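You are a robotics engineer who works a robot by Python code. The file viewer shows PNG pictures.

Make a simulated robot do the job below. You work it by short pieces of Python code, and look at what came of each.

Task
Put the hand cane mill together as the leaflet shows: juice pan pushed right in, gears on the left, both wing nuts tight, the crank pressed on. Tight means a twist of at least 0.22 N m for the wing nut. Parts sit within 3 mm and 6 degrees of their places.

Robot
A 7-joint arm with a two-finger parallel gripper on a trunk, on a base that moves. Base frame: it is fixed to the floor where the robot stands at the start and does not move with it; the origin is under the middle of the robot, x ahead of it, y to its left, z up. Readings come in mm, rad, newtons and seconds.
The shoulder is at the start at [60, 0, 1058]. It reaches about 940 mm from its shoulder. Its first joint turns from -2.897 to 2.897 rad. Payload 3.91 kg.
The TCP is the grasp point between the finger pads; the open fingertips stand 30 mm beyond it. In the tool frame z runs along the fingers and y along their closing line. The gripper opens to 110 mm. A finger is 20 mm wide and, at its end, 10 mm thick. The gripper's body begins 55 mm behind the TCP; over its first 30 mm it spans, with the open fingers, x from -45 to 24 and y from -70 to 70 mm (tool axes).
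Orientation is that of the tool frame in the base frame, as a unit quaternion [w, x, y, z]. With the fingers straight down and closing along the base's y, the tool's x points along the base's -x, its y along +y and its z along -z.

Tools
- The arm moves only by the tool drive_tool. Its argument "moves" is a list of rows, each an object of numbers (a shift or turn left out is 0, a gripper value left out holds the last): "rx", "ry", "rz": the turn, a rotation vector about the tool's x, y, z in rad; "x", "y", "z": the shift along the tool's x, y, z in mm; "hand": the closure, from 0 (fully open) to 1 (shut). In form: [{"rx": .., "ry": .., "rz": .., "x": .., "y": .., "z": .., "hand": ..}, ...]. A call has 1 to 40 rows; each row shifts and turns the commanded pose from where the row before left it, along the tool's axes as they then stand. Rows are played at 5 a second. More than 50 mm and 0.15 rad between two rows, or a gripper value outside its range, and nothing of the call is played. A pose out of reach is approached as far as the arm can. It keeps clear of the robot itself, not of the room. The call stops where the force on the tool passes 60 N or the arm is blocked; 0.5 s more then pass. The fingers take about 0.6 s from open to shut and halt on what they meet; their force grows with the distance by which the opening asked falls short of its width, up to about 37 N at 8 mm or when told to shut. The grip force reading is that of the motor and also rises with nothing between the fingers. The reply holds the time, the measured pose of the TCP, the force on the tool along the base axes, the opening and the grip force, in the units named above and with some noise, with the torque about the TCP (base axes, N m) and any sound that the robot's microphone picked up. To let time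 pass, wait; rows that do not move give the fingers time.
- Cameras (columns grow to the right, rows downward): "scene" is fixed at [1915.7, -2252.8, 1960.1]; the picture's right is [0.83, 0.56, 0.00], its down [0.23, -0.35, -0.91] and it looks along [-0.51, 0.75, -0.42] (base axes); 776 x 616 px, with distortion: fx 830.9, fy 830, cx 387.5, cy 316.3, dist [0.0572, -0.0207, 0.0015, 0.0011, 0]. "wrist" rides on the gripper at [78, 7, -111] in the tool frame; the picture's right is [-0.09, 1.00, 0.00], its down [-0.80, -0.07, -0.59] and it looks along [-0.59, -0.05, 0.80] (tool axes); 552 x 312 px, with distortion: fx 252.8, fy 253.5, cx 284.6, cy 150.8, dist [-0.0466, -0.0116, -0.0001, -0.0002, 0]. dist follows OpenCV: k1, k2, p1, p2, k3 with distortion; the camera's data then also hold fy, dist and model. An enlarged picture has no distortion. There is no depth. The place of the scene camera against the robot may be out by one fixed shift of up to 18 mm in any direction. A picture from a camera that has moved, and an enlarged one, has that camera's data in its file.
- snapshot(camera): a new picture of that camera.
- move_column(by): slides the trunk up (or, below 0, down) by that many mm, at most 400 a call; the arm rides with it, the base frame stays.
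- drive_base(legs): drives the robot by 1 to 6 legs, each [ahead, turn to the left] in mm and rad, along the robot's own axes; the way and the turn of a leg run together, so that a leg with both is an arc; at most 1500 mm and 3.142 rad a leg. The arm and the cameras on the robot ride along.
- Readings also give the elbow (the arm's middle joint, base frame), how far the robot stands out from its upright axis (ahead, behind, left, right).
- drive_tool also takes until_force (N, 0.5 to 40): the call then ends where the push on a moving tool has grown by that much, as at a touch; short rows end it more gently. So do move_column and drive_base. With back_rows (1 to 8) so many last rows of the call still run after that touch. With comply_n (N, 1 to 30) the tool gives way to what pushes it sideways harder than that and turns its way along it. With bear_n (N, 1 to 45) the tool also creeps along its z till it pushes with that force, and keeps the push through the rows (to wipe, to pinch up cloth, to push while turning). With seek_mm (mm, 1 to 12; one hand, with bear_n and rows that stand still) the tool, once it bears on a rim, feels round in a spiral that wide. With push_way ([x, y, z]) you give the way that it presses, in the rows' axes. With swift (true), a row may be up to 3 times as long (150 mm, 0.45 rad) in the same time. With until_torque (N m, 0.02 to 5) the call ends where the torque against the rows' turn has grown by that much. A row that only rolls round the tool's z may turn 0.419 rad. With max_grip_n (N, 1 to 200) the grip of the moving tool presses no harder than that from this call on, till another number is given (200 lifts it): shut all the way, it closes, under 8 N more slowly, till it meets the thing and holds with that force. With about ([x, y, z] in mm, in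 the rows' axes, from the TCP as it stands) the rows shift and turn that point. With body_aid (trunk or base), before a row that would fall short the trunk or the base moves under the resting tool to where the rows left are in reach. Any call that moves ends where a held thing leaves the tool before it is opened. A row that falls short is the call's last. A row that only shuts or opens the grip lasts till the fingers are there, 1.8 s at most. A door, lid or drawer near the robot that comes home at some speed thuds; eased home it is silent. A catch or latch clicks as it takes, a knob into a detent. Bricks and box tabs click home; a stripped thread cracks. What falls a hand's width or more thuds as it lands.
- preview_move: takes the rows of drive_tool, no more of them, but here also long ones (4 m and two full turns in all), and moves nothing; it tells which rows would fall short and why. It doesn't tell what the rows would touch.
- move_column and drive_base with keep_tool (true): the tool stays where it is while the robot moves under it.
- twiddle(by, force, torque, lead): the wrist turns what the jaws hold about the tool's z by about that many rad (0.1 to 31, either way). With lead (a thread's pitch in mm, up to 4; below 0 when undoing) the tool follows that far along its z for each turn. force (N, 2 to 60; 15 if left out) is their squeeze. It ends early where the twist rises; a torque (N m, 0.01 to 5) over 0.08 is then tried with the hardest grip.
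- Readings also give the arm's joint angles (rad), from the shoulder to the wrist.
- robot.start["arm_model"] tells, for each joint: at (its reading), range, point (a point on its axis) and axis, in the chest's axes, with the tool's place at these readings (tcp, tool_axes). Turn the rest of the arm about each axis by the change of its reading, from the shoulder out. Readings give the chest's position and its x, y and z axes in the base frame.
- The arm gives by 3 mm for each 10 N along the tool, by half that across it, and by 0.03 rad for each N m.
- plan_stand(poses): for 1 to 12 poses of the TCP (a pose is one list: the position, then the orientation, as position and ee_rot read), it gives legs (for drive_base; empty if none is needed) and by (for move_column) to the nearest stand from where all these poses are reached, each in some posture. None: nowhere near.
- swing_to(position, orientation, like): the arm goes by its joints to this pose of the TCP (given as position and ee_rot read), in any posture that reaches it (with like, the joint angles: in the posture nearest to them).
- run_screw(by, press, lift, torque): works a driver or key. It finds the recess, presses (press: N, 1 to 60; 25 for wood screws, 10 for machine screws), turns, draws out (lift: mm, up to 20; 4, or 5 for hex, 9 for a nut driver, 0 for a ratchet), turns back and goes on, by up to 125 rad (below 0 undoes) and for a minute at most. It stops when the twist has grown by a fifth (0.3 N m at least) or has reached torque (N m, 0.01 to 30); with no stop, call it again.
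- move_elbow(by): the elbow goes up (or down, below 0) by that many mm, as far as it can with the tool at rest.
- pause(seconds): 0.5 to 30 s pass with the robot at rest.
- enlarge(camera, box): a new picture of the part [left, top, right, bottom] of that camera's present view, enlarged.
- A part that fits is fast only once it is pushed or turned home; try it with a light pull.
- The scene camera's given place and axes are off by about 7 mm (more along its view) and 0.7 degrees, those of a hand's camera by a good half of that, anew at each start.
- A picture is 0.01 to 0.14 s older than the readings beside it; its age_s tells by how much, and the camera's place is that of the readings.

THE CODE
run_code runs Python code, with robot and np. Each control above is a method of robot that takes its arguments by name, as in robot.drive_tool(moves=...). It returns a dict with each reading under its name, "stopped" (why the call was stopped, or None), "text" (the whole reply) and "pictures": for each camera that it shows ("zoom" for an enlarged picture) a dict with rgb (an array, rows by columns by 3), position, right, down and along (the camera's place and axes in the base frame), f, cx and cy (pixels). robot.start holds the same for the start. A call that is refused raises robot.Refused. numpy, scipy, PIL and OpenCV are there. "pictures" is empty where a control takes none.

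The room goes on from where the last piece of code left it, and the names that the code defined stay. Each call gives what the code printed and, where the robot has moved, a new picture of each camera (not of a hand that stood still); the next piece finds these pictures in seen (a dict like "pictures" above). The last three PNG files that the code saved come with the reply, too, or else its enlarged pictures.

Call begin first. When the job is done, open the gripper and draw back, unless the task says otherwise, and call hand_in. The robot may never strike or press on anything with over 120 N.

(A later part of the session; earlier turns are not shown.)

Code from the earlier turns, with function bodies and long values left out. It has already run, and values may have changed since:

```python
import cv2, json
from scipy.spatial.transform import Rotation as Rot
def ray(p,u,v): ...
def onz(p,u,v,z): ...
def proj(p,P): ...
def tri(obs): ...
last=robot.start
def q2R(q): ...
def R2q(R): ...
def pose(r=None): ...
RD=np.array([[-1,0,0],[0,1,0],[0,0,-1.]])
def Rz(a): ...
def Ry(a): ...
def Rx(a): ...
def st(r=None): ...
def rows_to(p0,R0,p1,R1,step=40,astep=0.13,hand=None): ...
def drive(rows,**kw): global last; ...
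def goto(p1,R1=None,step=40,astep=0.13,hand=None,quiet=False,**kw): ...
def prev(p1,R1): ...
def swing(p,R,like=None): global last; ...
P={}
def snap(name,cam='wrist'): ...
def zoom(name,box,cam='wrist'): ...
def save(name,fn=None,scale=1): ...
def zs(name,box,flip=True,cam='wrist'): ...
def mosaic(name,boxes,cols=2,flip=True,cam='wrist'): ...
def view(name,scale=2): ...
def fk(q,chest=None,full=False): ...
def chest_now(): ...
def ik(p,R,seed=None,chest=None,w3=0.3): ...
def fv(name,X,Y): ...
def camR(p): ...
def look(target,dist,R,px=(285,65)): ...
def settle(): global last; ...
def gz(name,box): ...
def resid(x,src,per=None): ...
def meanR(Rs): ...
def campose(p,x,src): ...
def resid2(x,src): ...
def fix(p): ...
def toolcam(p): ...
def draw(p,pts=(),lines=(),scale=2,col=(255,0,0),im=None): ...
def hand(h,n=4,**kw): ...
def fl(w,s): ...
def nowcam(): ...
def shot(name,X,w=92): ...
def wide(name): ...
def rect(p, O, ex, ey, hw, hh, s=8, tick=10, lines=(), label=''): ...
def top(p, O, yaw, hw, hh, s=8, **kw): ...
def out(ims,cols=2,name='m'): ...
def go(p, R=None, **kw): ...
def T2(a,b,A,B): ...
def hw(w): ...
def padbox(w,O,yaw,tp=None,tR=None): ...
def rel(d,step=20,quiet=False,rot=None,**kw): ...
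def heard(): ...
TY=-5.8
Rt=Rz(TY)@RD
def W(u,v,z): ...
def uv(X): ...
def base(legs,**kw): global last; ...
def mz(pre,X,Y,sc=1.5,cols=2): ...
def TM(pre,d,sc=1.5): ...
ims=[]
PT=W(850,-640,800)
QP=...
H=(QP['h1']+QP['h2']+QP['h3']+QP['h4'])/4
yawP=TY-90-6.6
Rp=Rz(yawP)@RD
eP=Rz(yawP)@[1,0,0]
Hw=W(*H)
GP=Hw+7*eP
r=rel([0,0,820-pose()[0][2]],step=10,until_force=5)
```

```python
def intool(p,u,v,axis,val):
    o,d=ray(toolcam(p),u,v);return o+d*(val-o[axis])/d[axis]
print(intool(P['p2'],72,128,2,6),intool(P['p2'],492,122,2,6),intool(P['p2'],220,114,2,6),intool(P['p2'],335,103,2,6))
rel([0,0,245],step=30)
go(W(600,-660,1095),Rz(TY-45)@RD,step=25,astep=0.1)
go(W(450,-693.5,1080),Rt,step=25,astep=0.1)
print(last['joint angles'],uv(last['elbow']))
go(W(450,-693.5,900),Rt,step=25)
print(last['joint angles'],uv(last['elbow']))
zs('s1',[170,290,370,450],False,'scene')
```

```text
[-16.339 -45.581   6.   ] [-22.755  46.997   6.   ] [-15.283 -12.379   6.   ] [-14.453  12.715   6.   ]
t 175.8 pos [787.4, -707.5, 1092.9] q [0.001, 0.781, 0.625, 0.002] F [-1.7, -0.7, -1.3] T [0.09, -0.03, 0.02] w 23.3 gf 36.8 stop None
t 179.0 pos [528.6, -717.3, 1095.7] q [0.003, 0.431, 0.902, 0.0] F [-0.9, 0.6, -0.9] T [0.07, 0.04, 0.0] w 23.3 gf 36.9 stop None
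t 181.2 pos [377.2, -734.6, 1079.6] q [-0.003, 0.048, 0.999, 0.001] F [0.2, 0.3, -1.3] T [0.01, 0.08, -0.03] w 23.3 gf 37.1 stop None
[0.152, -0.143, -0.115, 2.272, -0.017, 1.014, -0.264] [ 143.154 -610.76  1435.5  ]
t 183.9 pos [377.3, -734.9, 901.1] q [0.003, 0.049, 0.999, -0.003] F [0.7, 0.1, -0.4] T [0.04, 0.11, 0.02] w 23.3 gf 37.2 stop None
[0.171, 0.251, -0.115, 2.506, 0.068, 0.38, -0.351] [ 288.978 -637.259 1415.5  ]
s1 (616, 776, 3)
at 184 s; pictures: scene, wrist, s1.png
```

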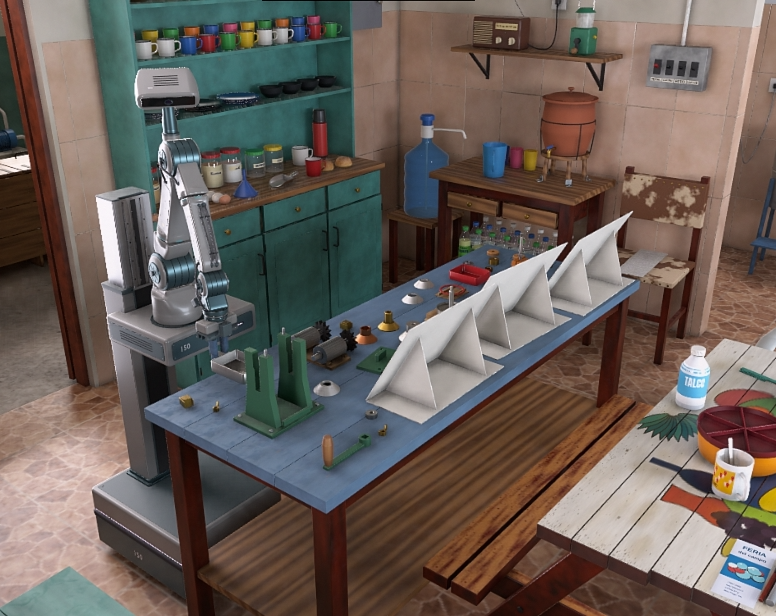

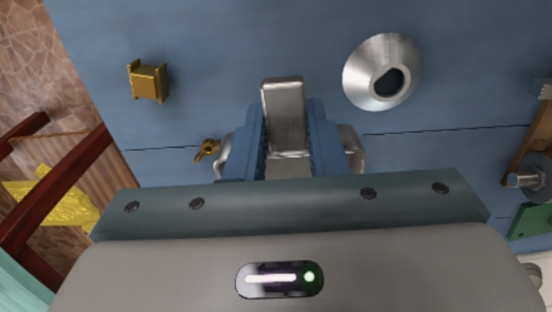

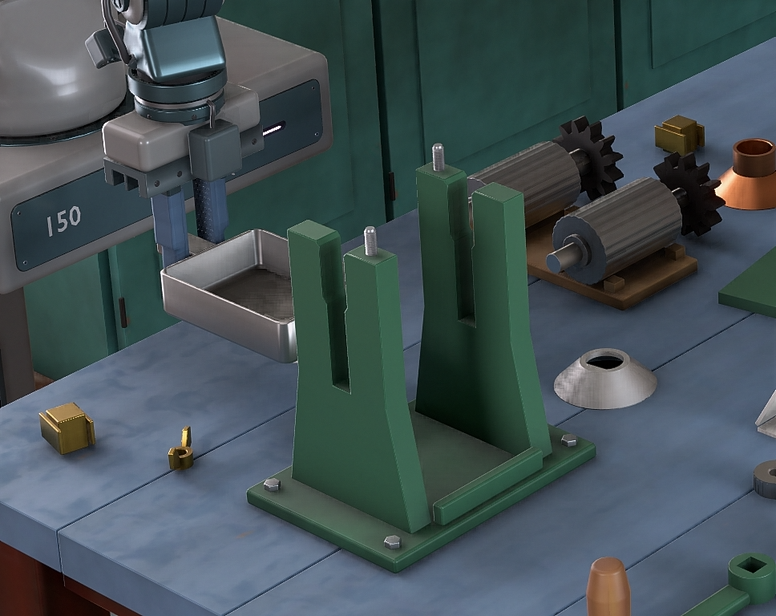

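```python
def su(): print('   uv',uv(last['position']).round(1),'F',uv(last['force']).round(1),'T',uv(last['wrist_torque']).round(2),'rot',np.degrees(Rot.from_matrix(Rz(-TY)@pose()[1]@RD.T).as_rotvec()).round(2))
go(W(465,-693.7,880),Rt);su()
go(W(468,-693.7,842),Rt,step=10,until_force=4);su()
r=goto(W(520,-693.7,842),Rt,step=5,until_force=3);su()
zs('s1',[200,330,340,450],False,'scene')
```

```text
t 185.1 pos [393.4, -735.0, 880.0] q [-0.003, 0.052, 0.999, 0.0] F [0.8, -0.3, -1.6] T [-0.01, 0.1, 0.03] w 23.3 gf 37.3 stop None
   uv [ 465.7 -691.5  880. ] F [ 0.8 -0.2 -1.6] T [-0.02  0.1   0.03] rot [-0.02  0.34 -0.16]
t 187.6 pos [395.7, -735.8, 837.8] q [0.0, 0.049, 0.999, 0.0] F [1.1, 0.3, -0.6] T [0.01, 0.08, 0.03] w 23.3 gf 37.1 stop None
   uv [ 468.  -692.   837.8] F [ 1.1  0.4 -0.6] T [0.   0.08 0.03] rot [0.   0.   0.18]
t 188.8 pos [401.7, -736.6, 840.6] q [0.0, 0.049, 0.999, 0.0] F [-0.9, 0.3, -0.5] T [0.01, 0.11, 0.05] w 23.3 gf 36.9 stop stopped in row 3: the force on the tool changed by as much as was asked; the commanded pose now lies on the row's line, as far along as the tool got
   uv [ 474.1 -692.2  840.6] F [-0.9  0.2 -0.5] T [-0.    0.11  0.05] rot [0.   0.   0.18]
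s1 (616, 776, 3)
at 189 s; pictures: scene, wrist, s1.png
```

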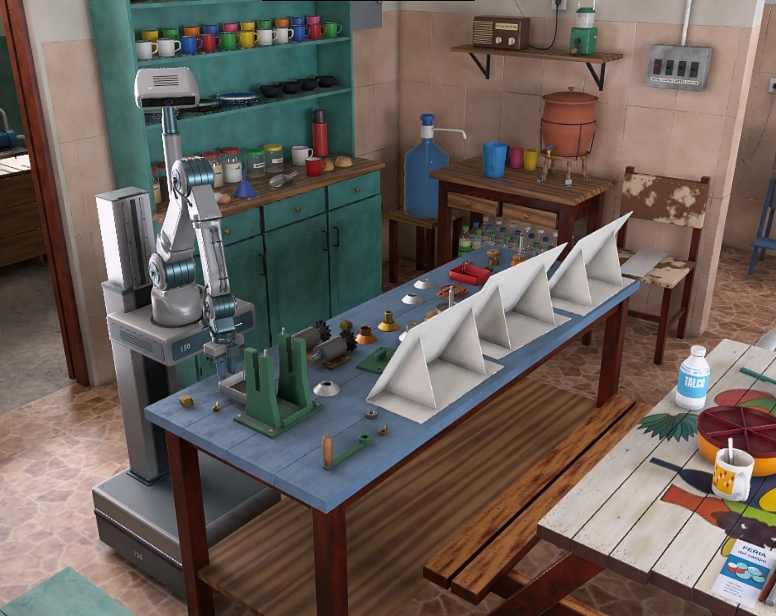

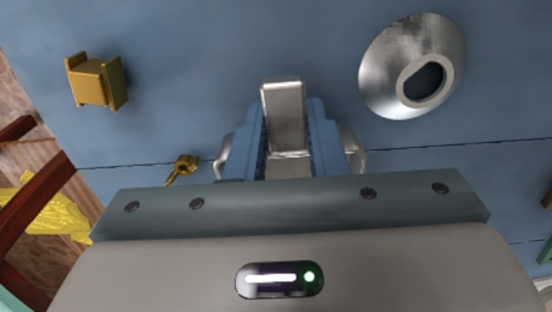

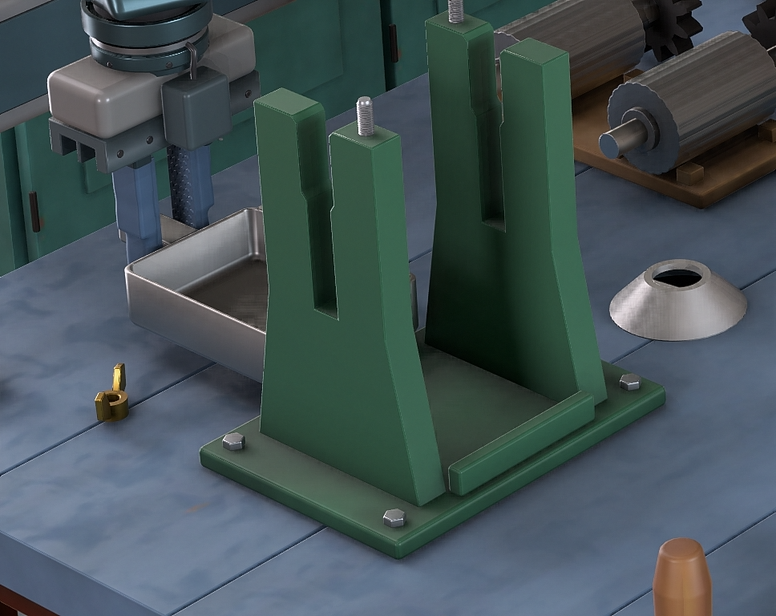

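```python
CMD=list(pose())
def resync(): CMD[0],CMD[1]=pose()
def blend(k=0.25):
    p,R=pose()
    if np.linalg.norm(p-CMD[0])>6: resync();return
    if np.linalg.norm(last['force'])>8: return
    CMD[0]=CMD[0]+k*(p-CMD[0]);CMD[1]=CMD[1]@Rot.from_rotvec(k*Rot.from_matrix(CMD[1].T@R).as_rotvec()).as_matrix()
def mv(p1,R1=None,step=35,astep=0.12,hand=None,quiet=False,**kw):
    p1=np.array(p1,float)
    if R1 is None:R1=CMD[1]
    rows=rows_to(CMD[0],CMD[1],p1,R1,step,astep,hand)
    while rows:
        r=drive(rows[:40],**kw);rows=rows[40:]
        if r['stopped']:break
    if r['stopped'] or kw.get('comply_n') or kw.get('bear_n'): resync()
    else:
        CMD[0],CMD[1]=p1.copy(),R1.copy()
        if np.linalg.norm(pose()[0]-p1)>6: print('   OFF by',uv(pose()[0]-p1))
        blend()
    if not quiet or r['stopped']: su()
    return r
def su():
    print('t',last['time'],'uv',uv(last['position']).round(1),'F',uv(last['force']).round(1),'T',uv(last['wrist_torque']).round(2),'rot',np.degrees(Rot.from_matrix(Rz(-TY)@pose()[1]@RD.T).as_rotvec()).round(2),'w',last['grip_width'],last['gripper_force'],(last['stopped'] or '')[:70])
    for l in last['text'].split('\n'):
        k=l.split(':')[0]
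        if k not in KNOWN and not l.startswith('stopped in row'): print('  >>',l)
KNOWN={'time','position','ee_rot','force','mean force','wrist_torque','grip_width','gripper_force','joint angles','elbow','trunk travel left (down, up)','robot x, y, heading','stands out','chest position','chest axes',"joints allow a turn about the tool's z of",''}
def dm(du=0,dv=0,dz=0,**kw): return mv(CMD[0]+W(du,dv,dz),**kw)
def hand(h,n=3,**kw):
    r=drive([dict(hand=h)]+[dict(x=0)]*(n-1),**kw);su();return r
mv(W(474,-693.6,841),Rt)
r=mv(W(540,-693.6,841),Rt,step=5,until_force=6)
if not r['stopped']: r=mv(W(585,-693.6,839),Rt,step=5,until_force=6)
zs('s1',[200,330,340,450],False,'scene')
```

```text
t 189.1 uv [ 472.8 -692.4  841.9] F [ 0.2  0.3 -1.9] T [0.03 0.05 0.  ] rot [ 0.01 -0.11  0.18] w 23.3 37.2 
t 190.1 uv [ 473.1 -692.6  842.3] F [-1.1 -0.9 -0.7] T [-0.01  0.05  0.04] rot [ 0.01 -0.11  0.18] w 23.3 36.5 stopped in row 2: the force on the tool changed by as much as was aske
s1 (616, 776, 3)
at 190 s; pictures: scene, wrist, s1.png
```

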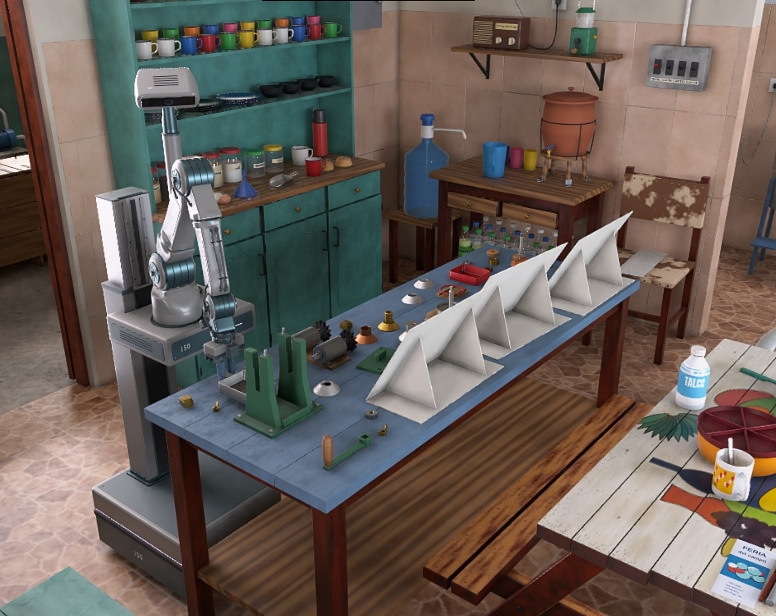

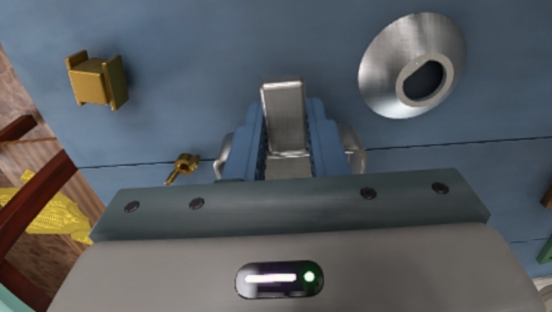

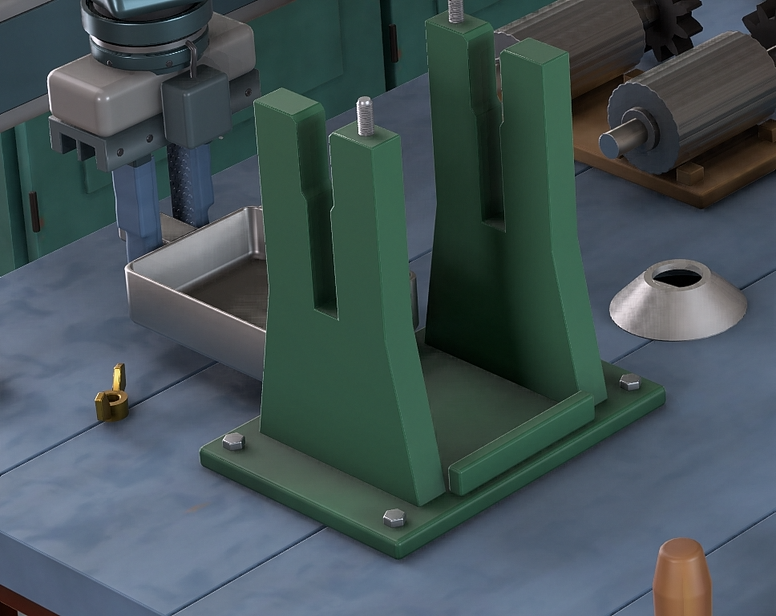

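```python
def meanFT(n=3):
    global last
    F=[];T=[]
    for i in range(n):
        last=robot.pause(seconds=0.5);F.append(last['mean force']);T.append(last['wrist_torque'])
    F=uv(np.mean(F,0));T=uv(np.mean(T,0));print('mean F',F.round(2),'T',T.round(3),'at',uv(last['position']).round(1));return F,T
meanFT()
dm(1.5,0,0);meanFT()
dm(-6,0,0);meanFT()
```

```text
mean F [-0.15  0.05 -0.95] T [0.019 0.079 0.033] at [ 473.  -692.6  842.3]
t 191.8 uv [ 473.1 -692.6  842.1] F [-3.  -0.7  0.1] T [0.02 0.06 0.03] rot [0.  0.  0.3] w 23.3 37.1 
mean F [-2.83 -0.49 -0.23] T [0.039 0.047 0.067] at [ 473.2 -692.8  842.1]
t 193.8 uv [ 469.5 -694.7  843.8] F [ 0.4  0.3 -2.1] T [ 0.02  0.06 -0.01] rot [ 0.01 -0.23  0.3 ] w 23.3 37.2 
mean F [ 0.02 -0.08 -1.11] T [0.005 0.084 0.007] at [ 469.4 -694.5  843.5]
at 195 s; pictures: scene, wrist
```

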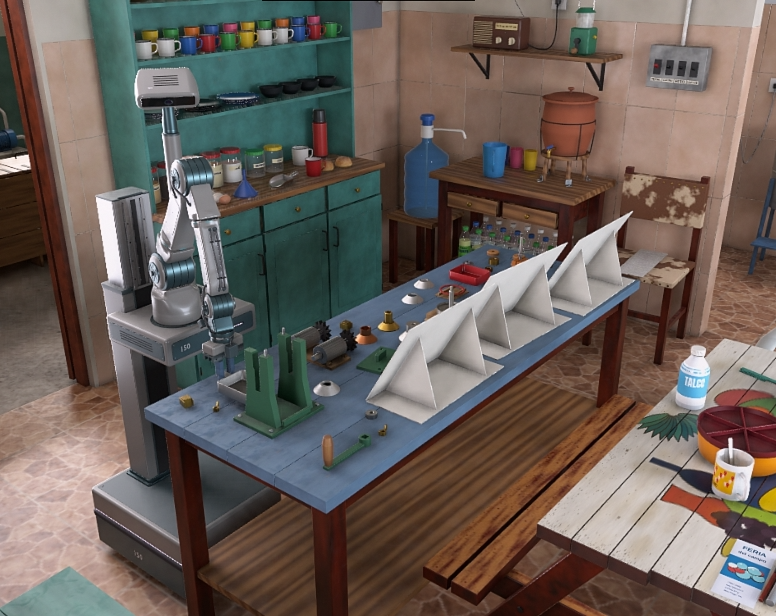

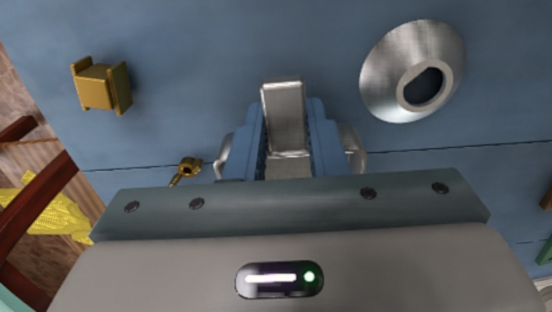

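```python
Rpan=Rz(TY-0.2)@RD
mv(W(468,-695.0,842),Rpan)
r=mv(W(540,-695.0,841),Rpan,step=5,until_force=6)
if not r['stopped']: r=mv(W(585,-694.5,839),Rpan,step=5,until_force=6)
meanFT(2)
zs('s1',[200,330,340,450],False,'scene')
```

```text
t 196.0 uv [ 467.3 -696.   840.3] F [ 0.4  0.1 -1.4] T [0.   0.08 0.  ] rot [-0.11 -0.01 -0.27] w 23.3 37.2 
t 197.2 uv [ 475.  -695.7  841.6] F [ 0.5  0.2 -0.7] T [0.06 0.1  0.06] rot [-0.11 -0.12 -0.27] w 23.3 36.8 stopped in row 4: the force on the tool changed by as much as was aske
mean F [-0.01  0.02 -1.02] T [0.006 0.091 0.015] at [ 474.8 -695.7  841.7]
s1 (616, 776, 3)
at 198 s; pictures: scene, wrist, s1.png
```

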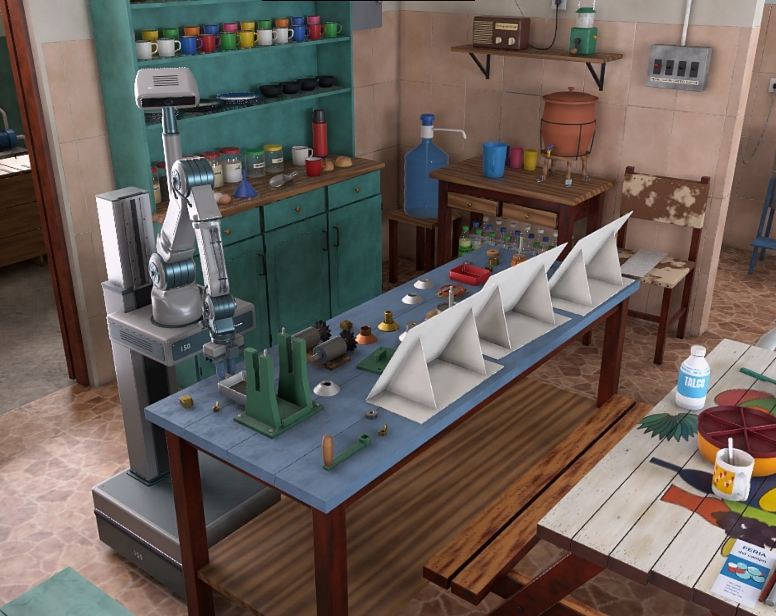

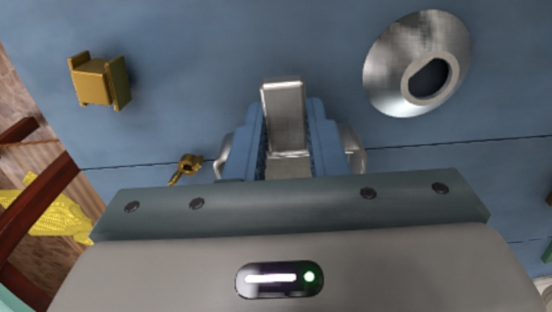

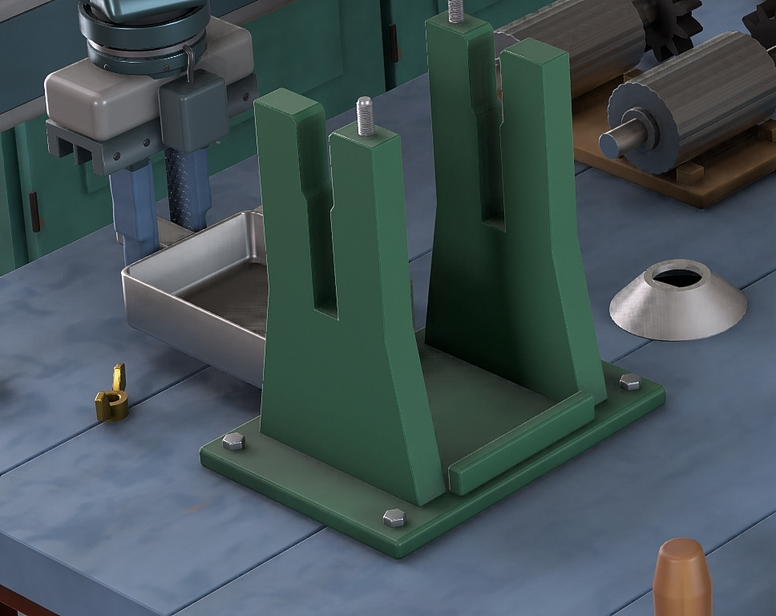

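```python
dm(4,0,0,step=2);F,T=meanFT(4)
print('r_v',(0.147*F[1]-T[2])/F[0])
zs('s1',[250,370,330,430],False,'scene')
dm(-8,0,0);meanFT()
```

```text
t 199.0 uv [ 478.8 -695.4  840.3] F [-0.5 -1.  -1.4] T [0.   0.09 0.  ] rot [-0.11 -0.12 -0.27] w 23.3 37.2 
mean F [ 0.24 -0.1  -0.94] T [-0.     0.075  0.   ] at [ 478.6 -695.1  840.1]
r_v -0.06464719818951874
s1 (616, 776, 3)
t 201.6 uv [ 469.4 -695.6  840.9] F [ 0.7 -0.3 -0.8] T [-0.01  0.07  0.04] rot [-0.11 -0.12 -0.27] w 23.3 36.5 
mean F [ 0.03 -0.29 -1.08] T [0.004 0.061 0.02 ] at [ 469.4 -695.5  840.5]
at 203 s; pictures: scene, wrist, s1.png
```

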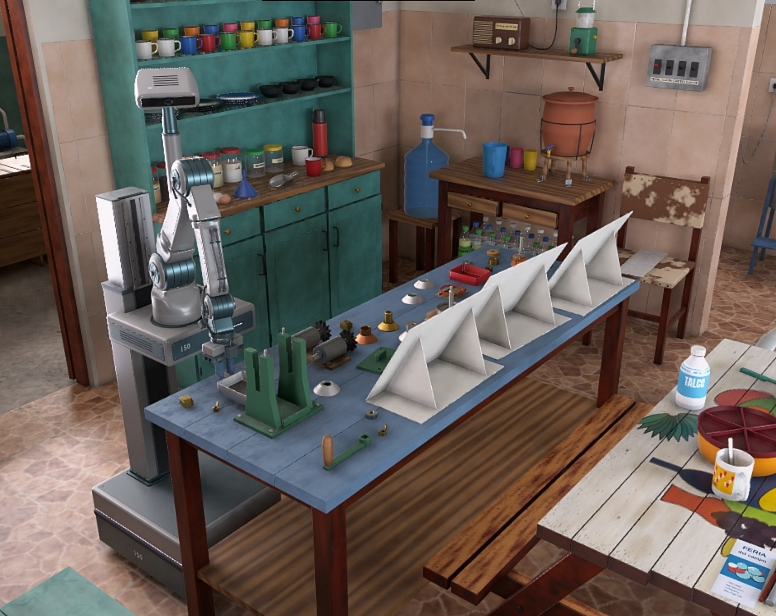

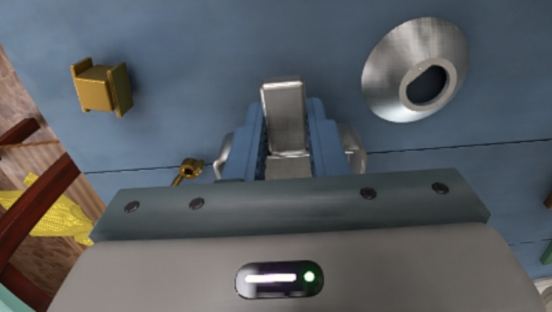

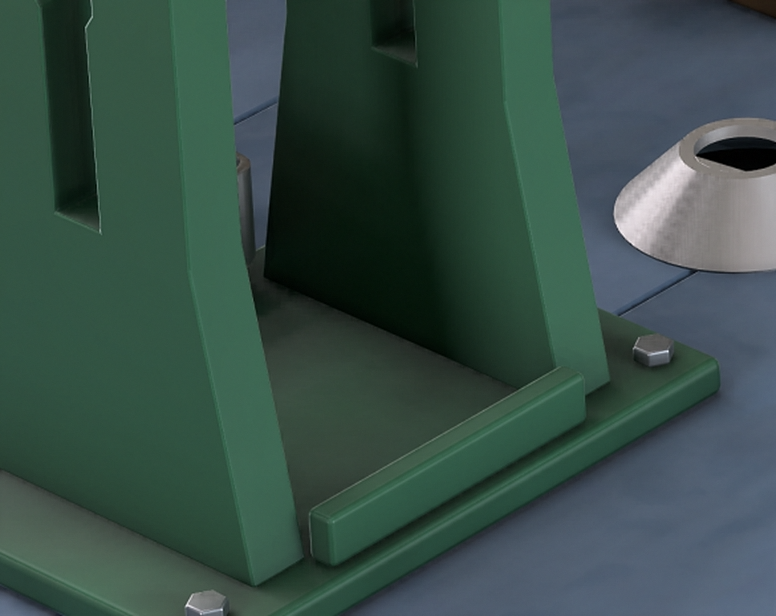

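```python
mv(W(479,-695.4,840.5),Rpan,step=3)
r=mv(W(540,-695.2,840),Rpan,step=4,until_force=8)
if not r['stopped']: r=mv(W(582,-694.6,839),Rpan,step=4,until_force=8)
meanFT(2)
zs('s1',[230,360,350,450],False,'scene')
```

```text
t 204.0 uv [ 474.5 -694.8  841. ] F [-9.8  2.2  1.9] T [-0.01  0.14 -0.23] rot [-0.13  0.34 -0.85] w 23.3 37.2 
t 205.0 uv [ 474.6 -693.9  839.4] F [-5.1  0.6 -0.8] T [-0.    0.14 -0.15] rot [-0.13  0.34 -0.85] w 23.3 37.4 stopped in row 2: the force on the tool changed by as much as was aske
mean F [-4.69  0.94 -0.4 ] T [-0.017  0.119 -0.065] at [ 474.4 -694.4  839.3]
s1 (616, 776, 3)
at 206 s; pictures: scene, wrist, s1.png
```

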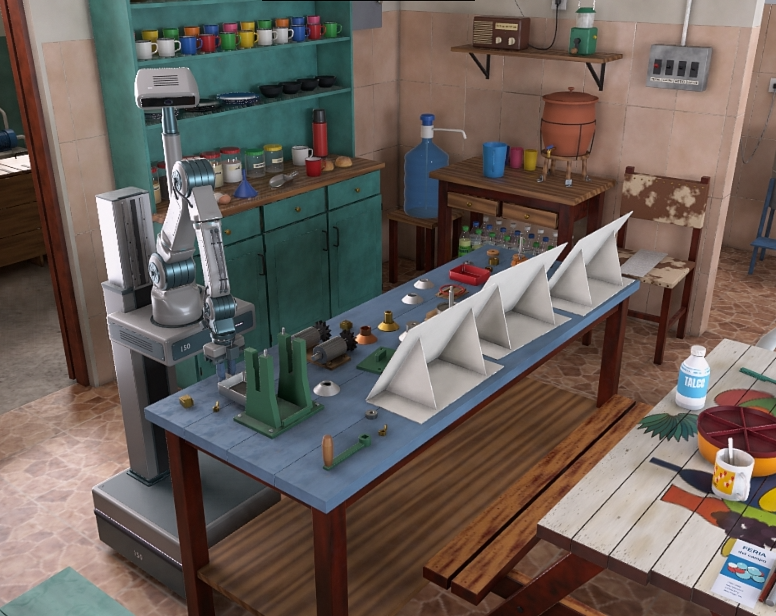

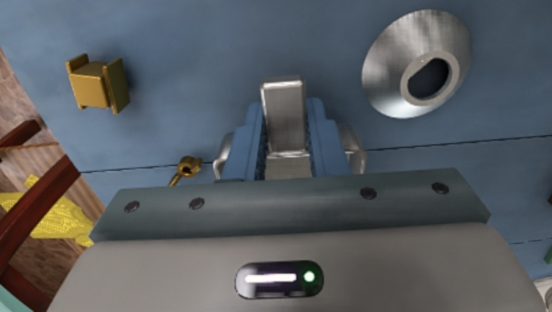

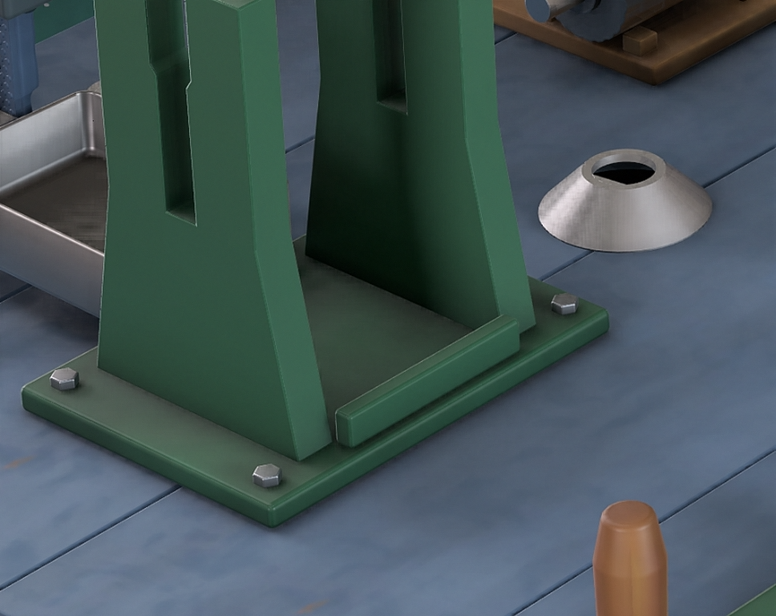

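```python
mv(W(466,-694.2,840.5),Rt,step=4);meanFT(1)
mv(W(470,-694.2,840.5),Rt,step=4);meanFT(1)
r=mv(W(540,-694.2,840),Rt,step=4,until_force=6)
if not r['stopped']: r=mv(W(582,-694.2,839),Rt,step=4,until_force=8)
meanFT(2)
zs('s1',[230,360,350,450],False,'scene')
```

```text
t 207.0 uv [ 467.1 -697.   840.9] F [-0.4 -0.4 -0.6] T [-0.03  0.06  0.02] rot [ 0.13 -0.22  0.41] w 23.3 37.2 
mean F [-0.12 -0.11 -1.47] T [ 0.001  0.091 -0.03 ] at [ 467.1 -696.9  840.5]
t 207.9 uv [ 470.7 -695.1  840.4] F [ 1.3  0.1 -0.7] T [0.01 0.1  0.  ] rot [ 0.13 -0.22  0.41] w 23.3 37.0 
mean F [ 0.04 -0.41 -0.9 ] T [-0.01   0.099  0.03 ] at [ 470.3 -695.   840.5]
t 212.5 uv [ 541.1 -692.9  842.8] F [-0.   0.4 -1.4] T [0.   0.07 0.  ] rot [ 0.13 -0.22  0.41] w 23.3 36.8 
t 215.2 uv [ 582.8 -696.6  840.2] F [ 0.9  0.4 -0.9] T [0.02 0.05 0.  ] rot [ 0.13 -0.22  0.41] w 23.3 36.9 
mean F [-0.12  0.1  -1.12] T [-0.002  0.07  -0.005] at [ 582.6 -696.3  839.9]
s1 (616, 776, 3)
at 216 s; pictures: scene, wrist, s1.png
```

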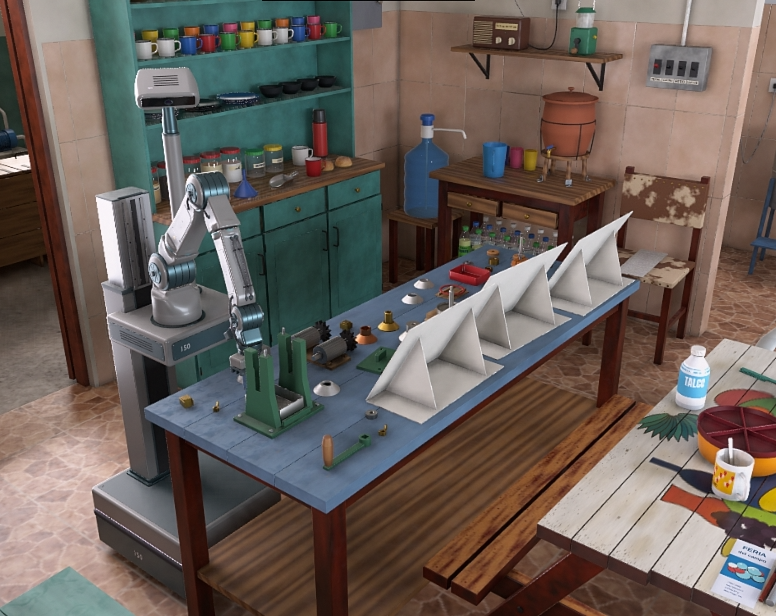

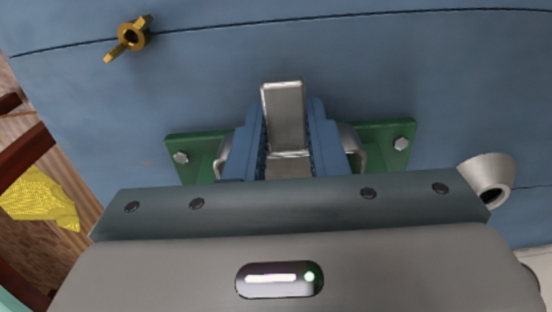

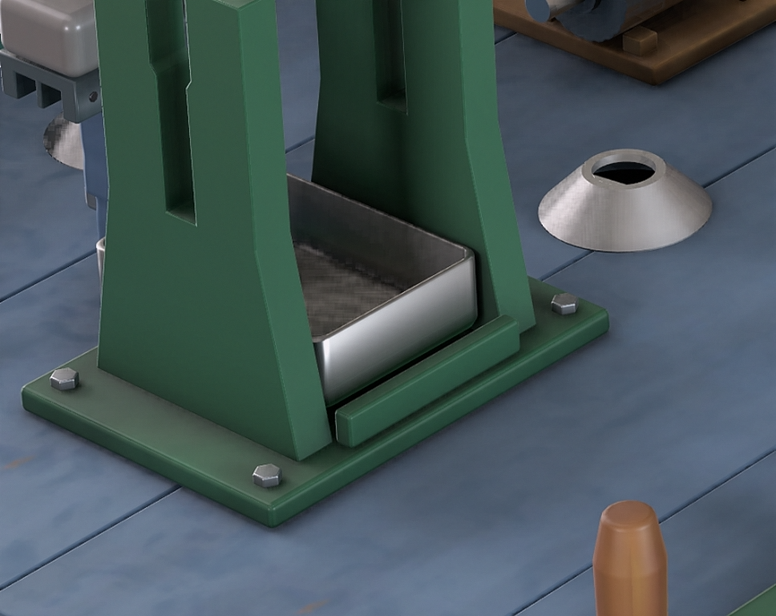

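```python
r=mv(W(586,-694.2,828),Rt,step=1,until_force=3);meanFT(2)
r=dm(20,0,0,step=2,until_force=7);meanFT(2)
zs('s1',[230,360,350,450],False,'scene')
```

```text
t 218.7 uv [ 584.  -693.9  833.4] F [-0.3  0.6  0.2] T [0.06 0.06 0.  ] rot [ 0.23 -0.1   0.3 ] w 23.3 36.5 stopped in row 10: the force on the tool changed by as much as was ask
mean F [0.09 0.08 0.5 ] T [0.071 0.047 0.005] at [ 583.7 -695.3  832.2]
t 221.6 uv [ 592.6 -695.2  833.2] F [-1.1  0.2 -0.7] T [ 0.04  0.1  -0.01] rot [ 0.12 -0.11  0.3 ] w 23.3 37.1 stopped in row 7: the force on the tool changed by as much as was aske
mean F [-1.5  -0.2  -0.87] T [-0.028  0.178  0.01 ] at [ 593.5 -694.   832.3]
s1 (616, 776, 3)
at 223 s; pictures: scene, wrist, s1.png
```

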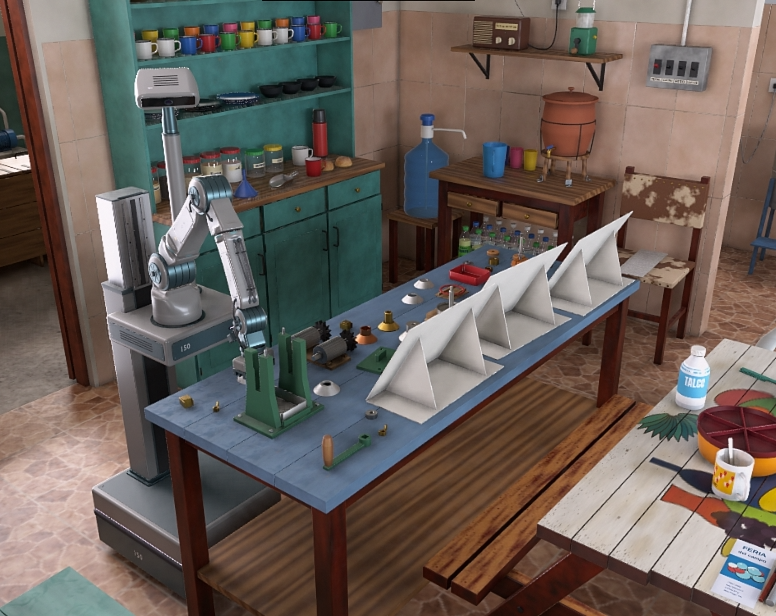

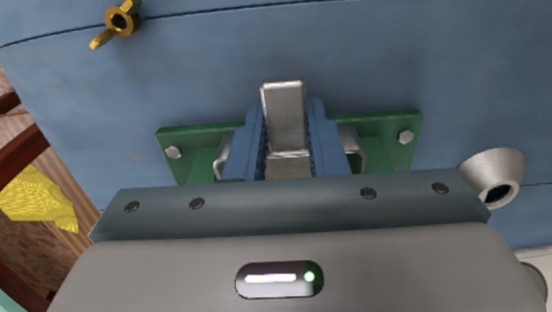

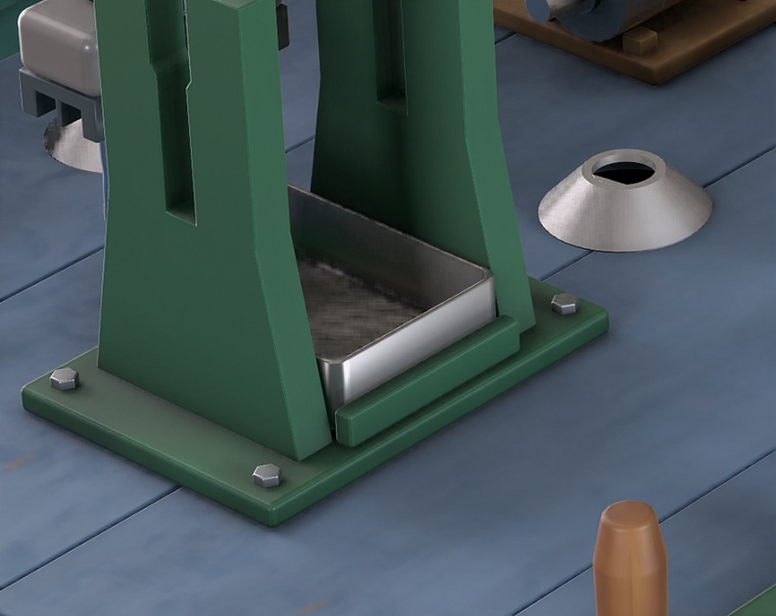

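```python
dm(2,0,0);meanFT(1)
hand(hw(45))
dm(-15,0,60,step=15)
mv(W(560,-694,1080),Rt)
R=Rz(TY)@Ry(15)@RD;mv(look(W(682,-694,810),400,R),R)
shot('a0',W(676,-694,826),170)
R=Rz(TY)@Ry(18)@RD;mv(look(W(745,-694,810),400,R),R)
shot('a1',W(742,-694,815),92)
out([top(P['a0'],W(682,-694,827),TY,100,100,4),top(P['a1'],W(742,-694,808),TY,70,40,6)])
```

```text
t 222.8 uv [ 593.5 -694.   832.2] F [-3.7  0.   0.3] T [-0.02  0.11  0.03] rot [0.11 0.01 0.41] w 23.3 36.7 
mean F [-4.18  0.28 -0.44] T [-0.031  0.107 -0.02 ] at [ 593.5 -694.   832.1]
t 224.7 uv [ 593.5 -693.9  831.8] F [ 0.3  0.  -0.1] T [ 0.02  0.01 -0.01] rot [ 0.12 -0.11  0.41] w 45.3 0.1 
t 226.2 uv [ 579.9 -694.7  893.3] F [ 0.9 -0.2  0.5] T [ 0.03  0.   -0.02] rot [ 0.13 -0.22  0.3 ] w 45.3 0.0 
t 227.8 uv [ 556.9 -691.3 1081.6] F [-0.1  0.1 -0.5] T [ 0.01  0.02 -0.01] rot [-0.23  0.1  -0.27] w 45.3 0.1 
t 229.2 uv [ 706.8 -690.3 1082.6] F [-0.  -0.7 -0.1] T [-0.01 -0.02 -0.01] rot [ 0.05 14.96 -0.33] w 45.3 0.0 
t 230.4 uv [ 788.2 -690.2 1076.9] F [ 0.  -0.3 -0.5] T [-0.02  0.05 -0.03] rot [ 0.13 17.86  0.11] w 45.3 0.0
at 230 s; pictures: scene, wrist, m.png
```

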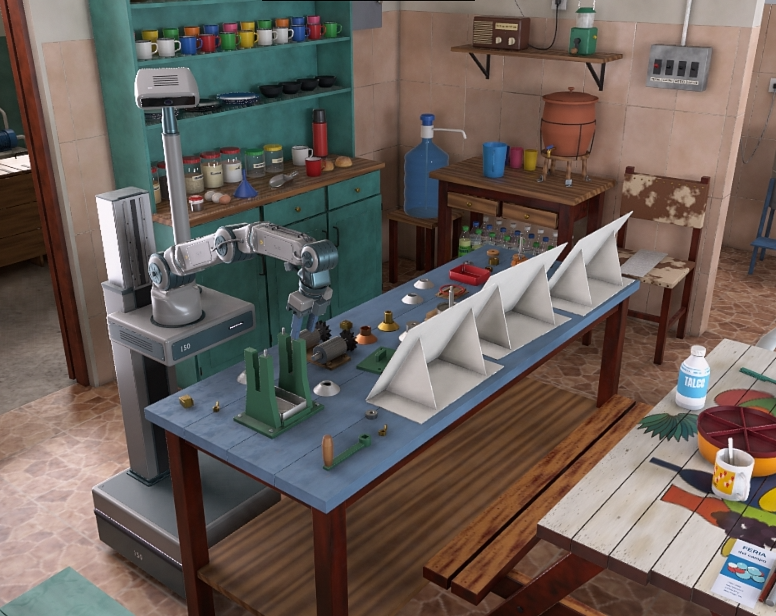

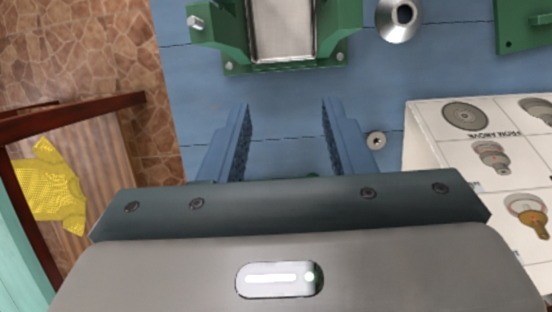

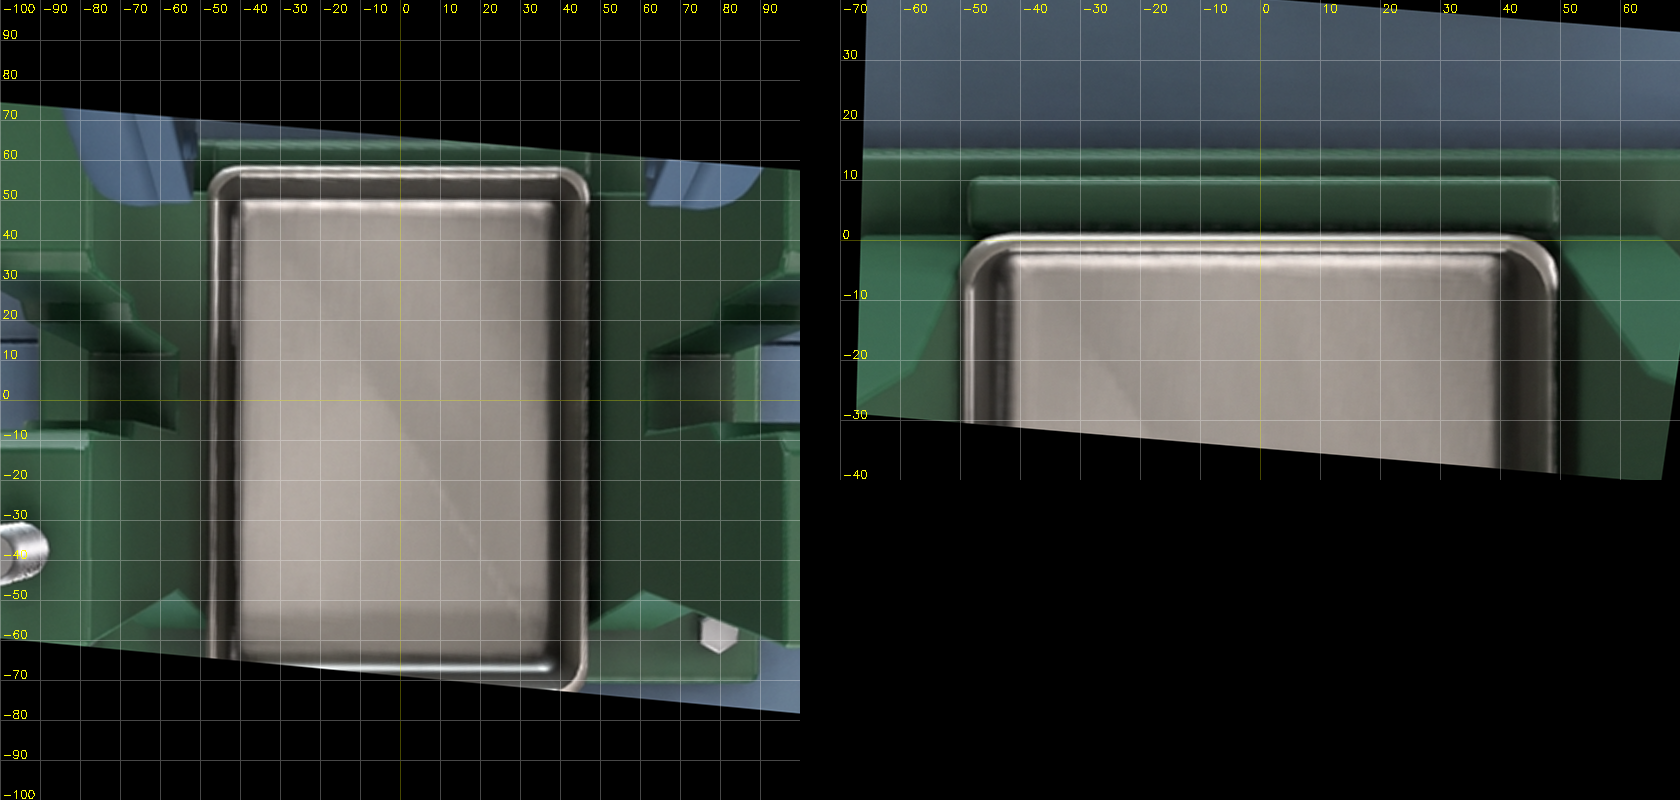

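```python
print(last['joint angles'],uv(last['elbow']))
def fixposture(p=None,R=None):
    if p is None: p,R=CMD
    q,e=ik(p,R);print('want',q.round(2),e)
    swing(p,R,like=[float(a) for a in q]);resync()
mv(W(620,-500,1120),Rt)
print(last['joint angles'])
R=Rz(TY)@Ry(18)@RD;mv(look(W(595,-355,820),300,R),R,hand=0)
shot('r0',W(595,-355,820),170)
mv(look(W(483,-370,820),300,R),R)
shot('r1',W(483,-370,820),190)
print(last['joint angles'])
out([top(P['r0'],W(595,-355,820),TY,110,55,6),top(P['r1'],W(483,-370,820),TY,110,55,6)],1)
```

```text
[0.093, 1.028, -0.089, 0.503, 0.033, 1.92, -0.147] [ 506.169 -645.955 1219.9  ]
t 232.4 uv [ 619.6 -504.5 1121.5] F [-0.3 -0.5 -0.2] T [ 0.04 -0.01  0.03] rot [-0.01  0.11 -0.16] w 45.3 0.2 
[-0.251, 0.246, -0.026, 1.688, 0.007, 1.208, 0.222]
t 234.1 uv [ 636.4 -357.5  991.4] F [ 0.6 -0.   0.4] T [0. 0. 0.] rot [-0.1  17.97 -0.12] w 110.1 0.0 
t 235.4 uv [ 527.1 -368.5  990.4] F [ 0.8 -0.5  1.3] T [0.01 0.02 0.01] rot [-0.1  17.98 -0.01] w 110.1 0.1 
[-0.443, 0.45, 0.093, 1.826, 0.126, 1.141, 0.463]
at 235 s; pictures: scene, wrist, m.png
```

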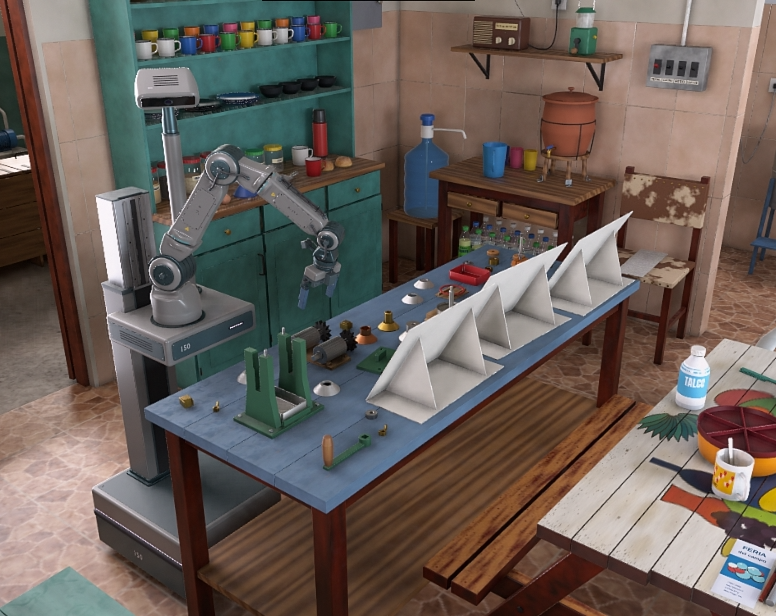

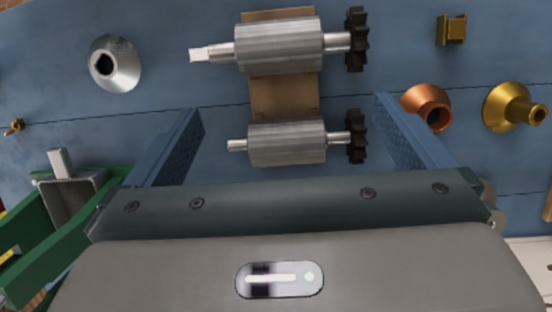

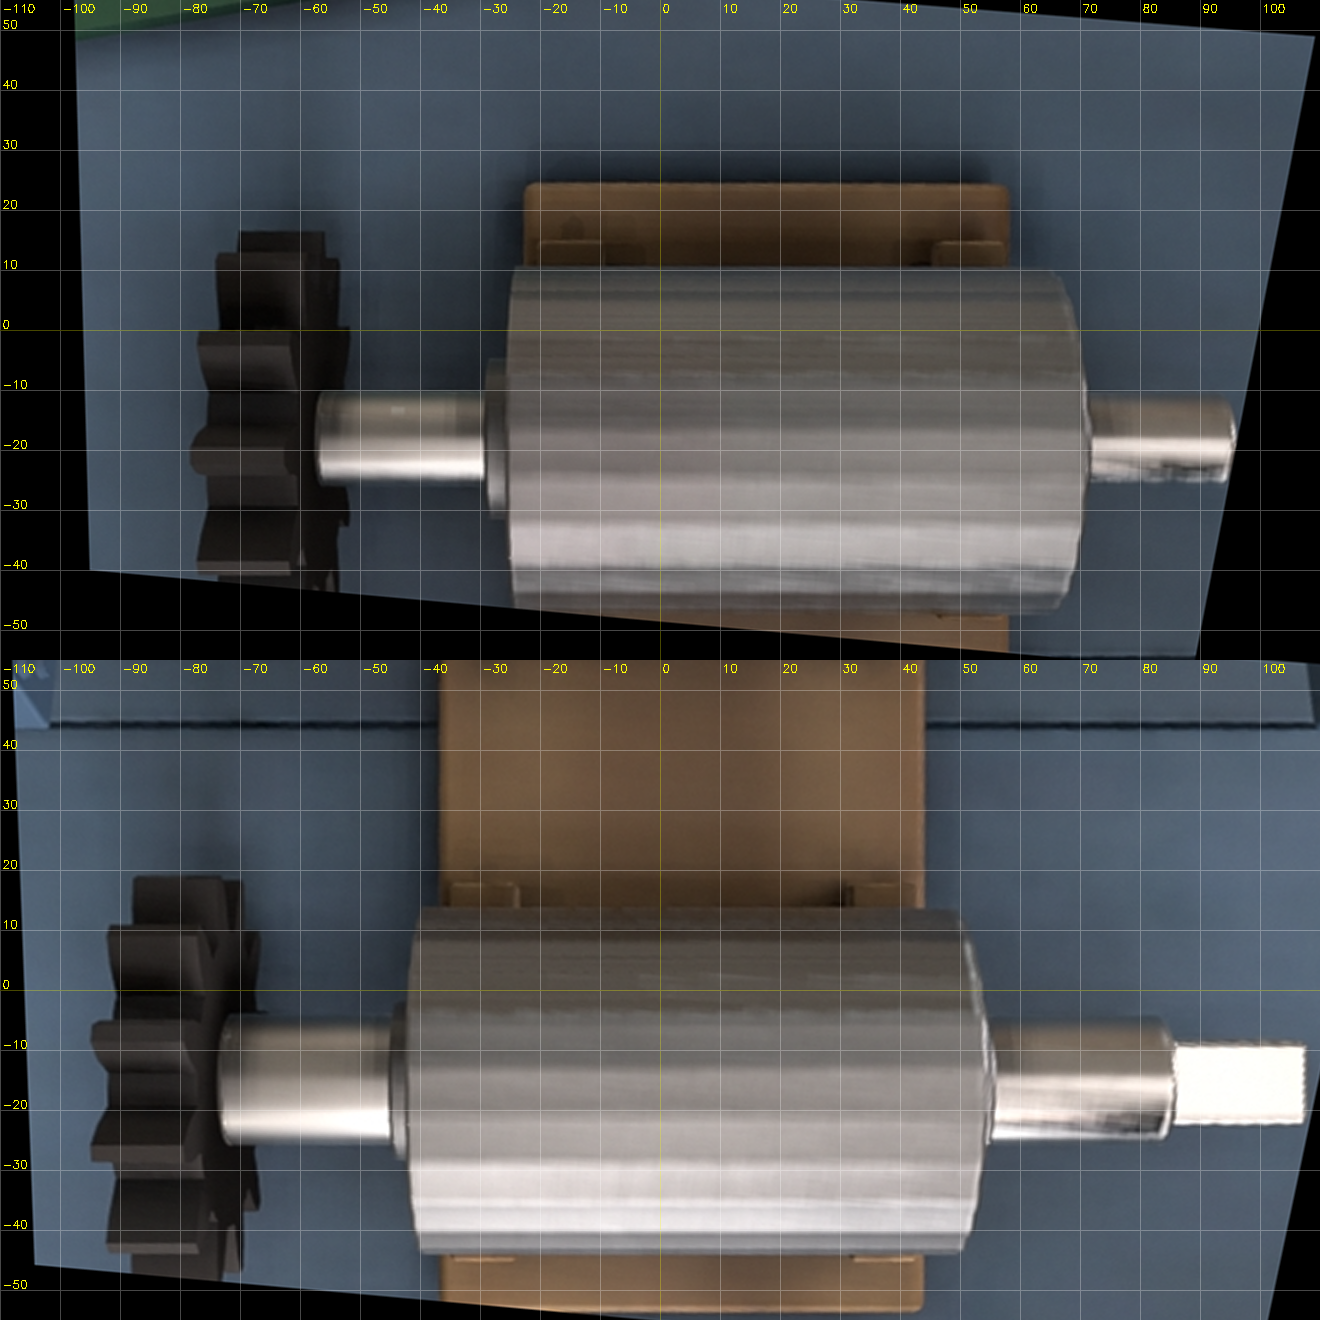

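```python
RS=W(577,-375,820);RL=W(468,-375,820)
R=Rz(TY)@Ry(-25)@RD;mv(look(RS,290,R),R);shot('r2',RS,180)
R=Rz(TY+90)@Ry(-30)@RD;mv(W(520,-480,1020),R);
mv(look(W(522,-430,820),300,R),R);shot('r3',W(522,-430,820),200);shot('r3b',W(468,-470,820),92)
print(last['joint angles'])
R=Rz(TY-90)@Ry(-30)@RD
mv(W(520,-380,1030),Rt);mv(W(520,-260,1020),R)
mv(look(W(522,-290,820),300,R),R);shot('r4',W(522,-290,820),200)
print(last['joint angles'])
out([cv2.resize(P[k]['rgb'],None,fx=1.5,fy=1.5,interpolation=cv2.INTER_CUBIC) for k in ('r2','r3','r3b','r4')])
```

```text
t 237.3 uv [ 498.7 -374.5  964.1] F [ 0.8 -0.5  0.3] T [ 0.01  0.02 -0.01] rot [ -0.01 -24.98   0.05] w 110.1 0.0 
t 240.6 uv [ 520.  -479.9 1019.3] F [ 0.1  0.9 -1.6] T [-0.02 -0.   -0.03] rot [ 23.58 -23.51  87.84] w 110.1 0.0 
t 241.7 uv [ 519.7 -526.1  961.9] F [ 0.4  0.6 -0.5] T [0.02 0.01 0.  ] rot [ 23.56 -23.49  87.76] w 110.1 0.0 
[0.634, 0.33, 0.653, 2.293, 0.546, 0.665, -2.028]
t 244.9 uv [ 522.2 -380.9 1029.5] F [ 0.  -0.4  0.4] T [-0.    0.02  0.02] rot [-0.11 -0.12 -0.16] w 110.1 0.2 
t 248.1 uv [ 520.2 -260.1 1020.2] F [-0.4  1.2  0.5] T [-0.01  0.01  0.  ] rot [-23.24 -23.55 -87.76] w 110.1 0.1 
t 249.1 uv [ 524.3 -191.1  963.1] F [-0.1 -0.7  0.3] T [-0.    0.01  0.01] rot [-23.64 -23.45 -87.66] w 110.1 0.0 
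[-0.956, 0.855, 0.014, 1.222, -0.297, 1.515, 2.621]
at 249 s; pictures: scene, wrist, m.png
```

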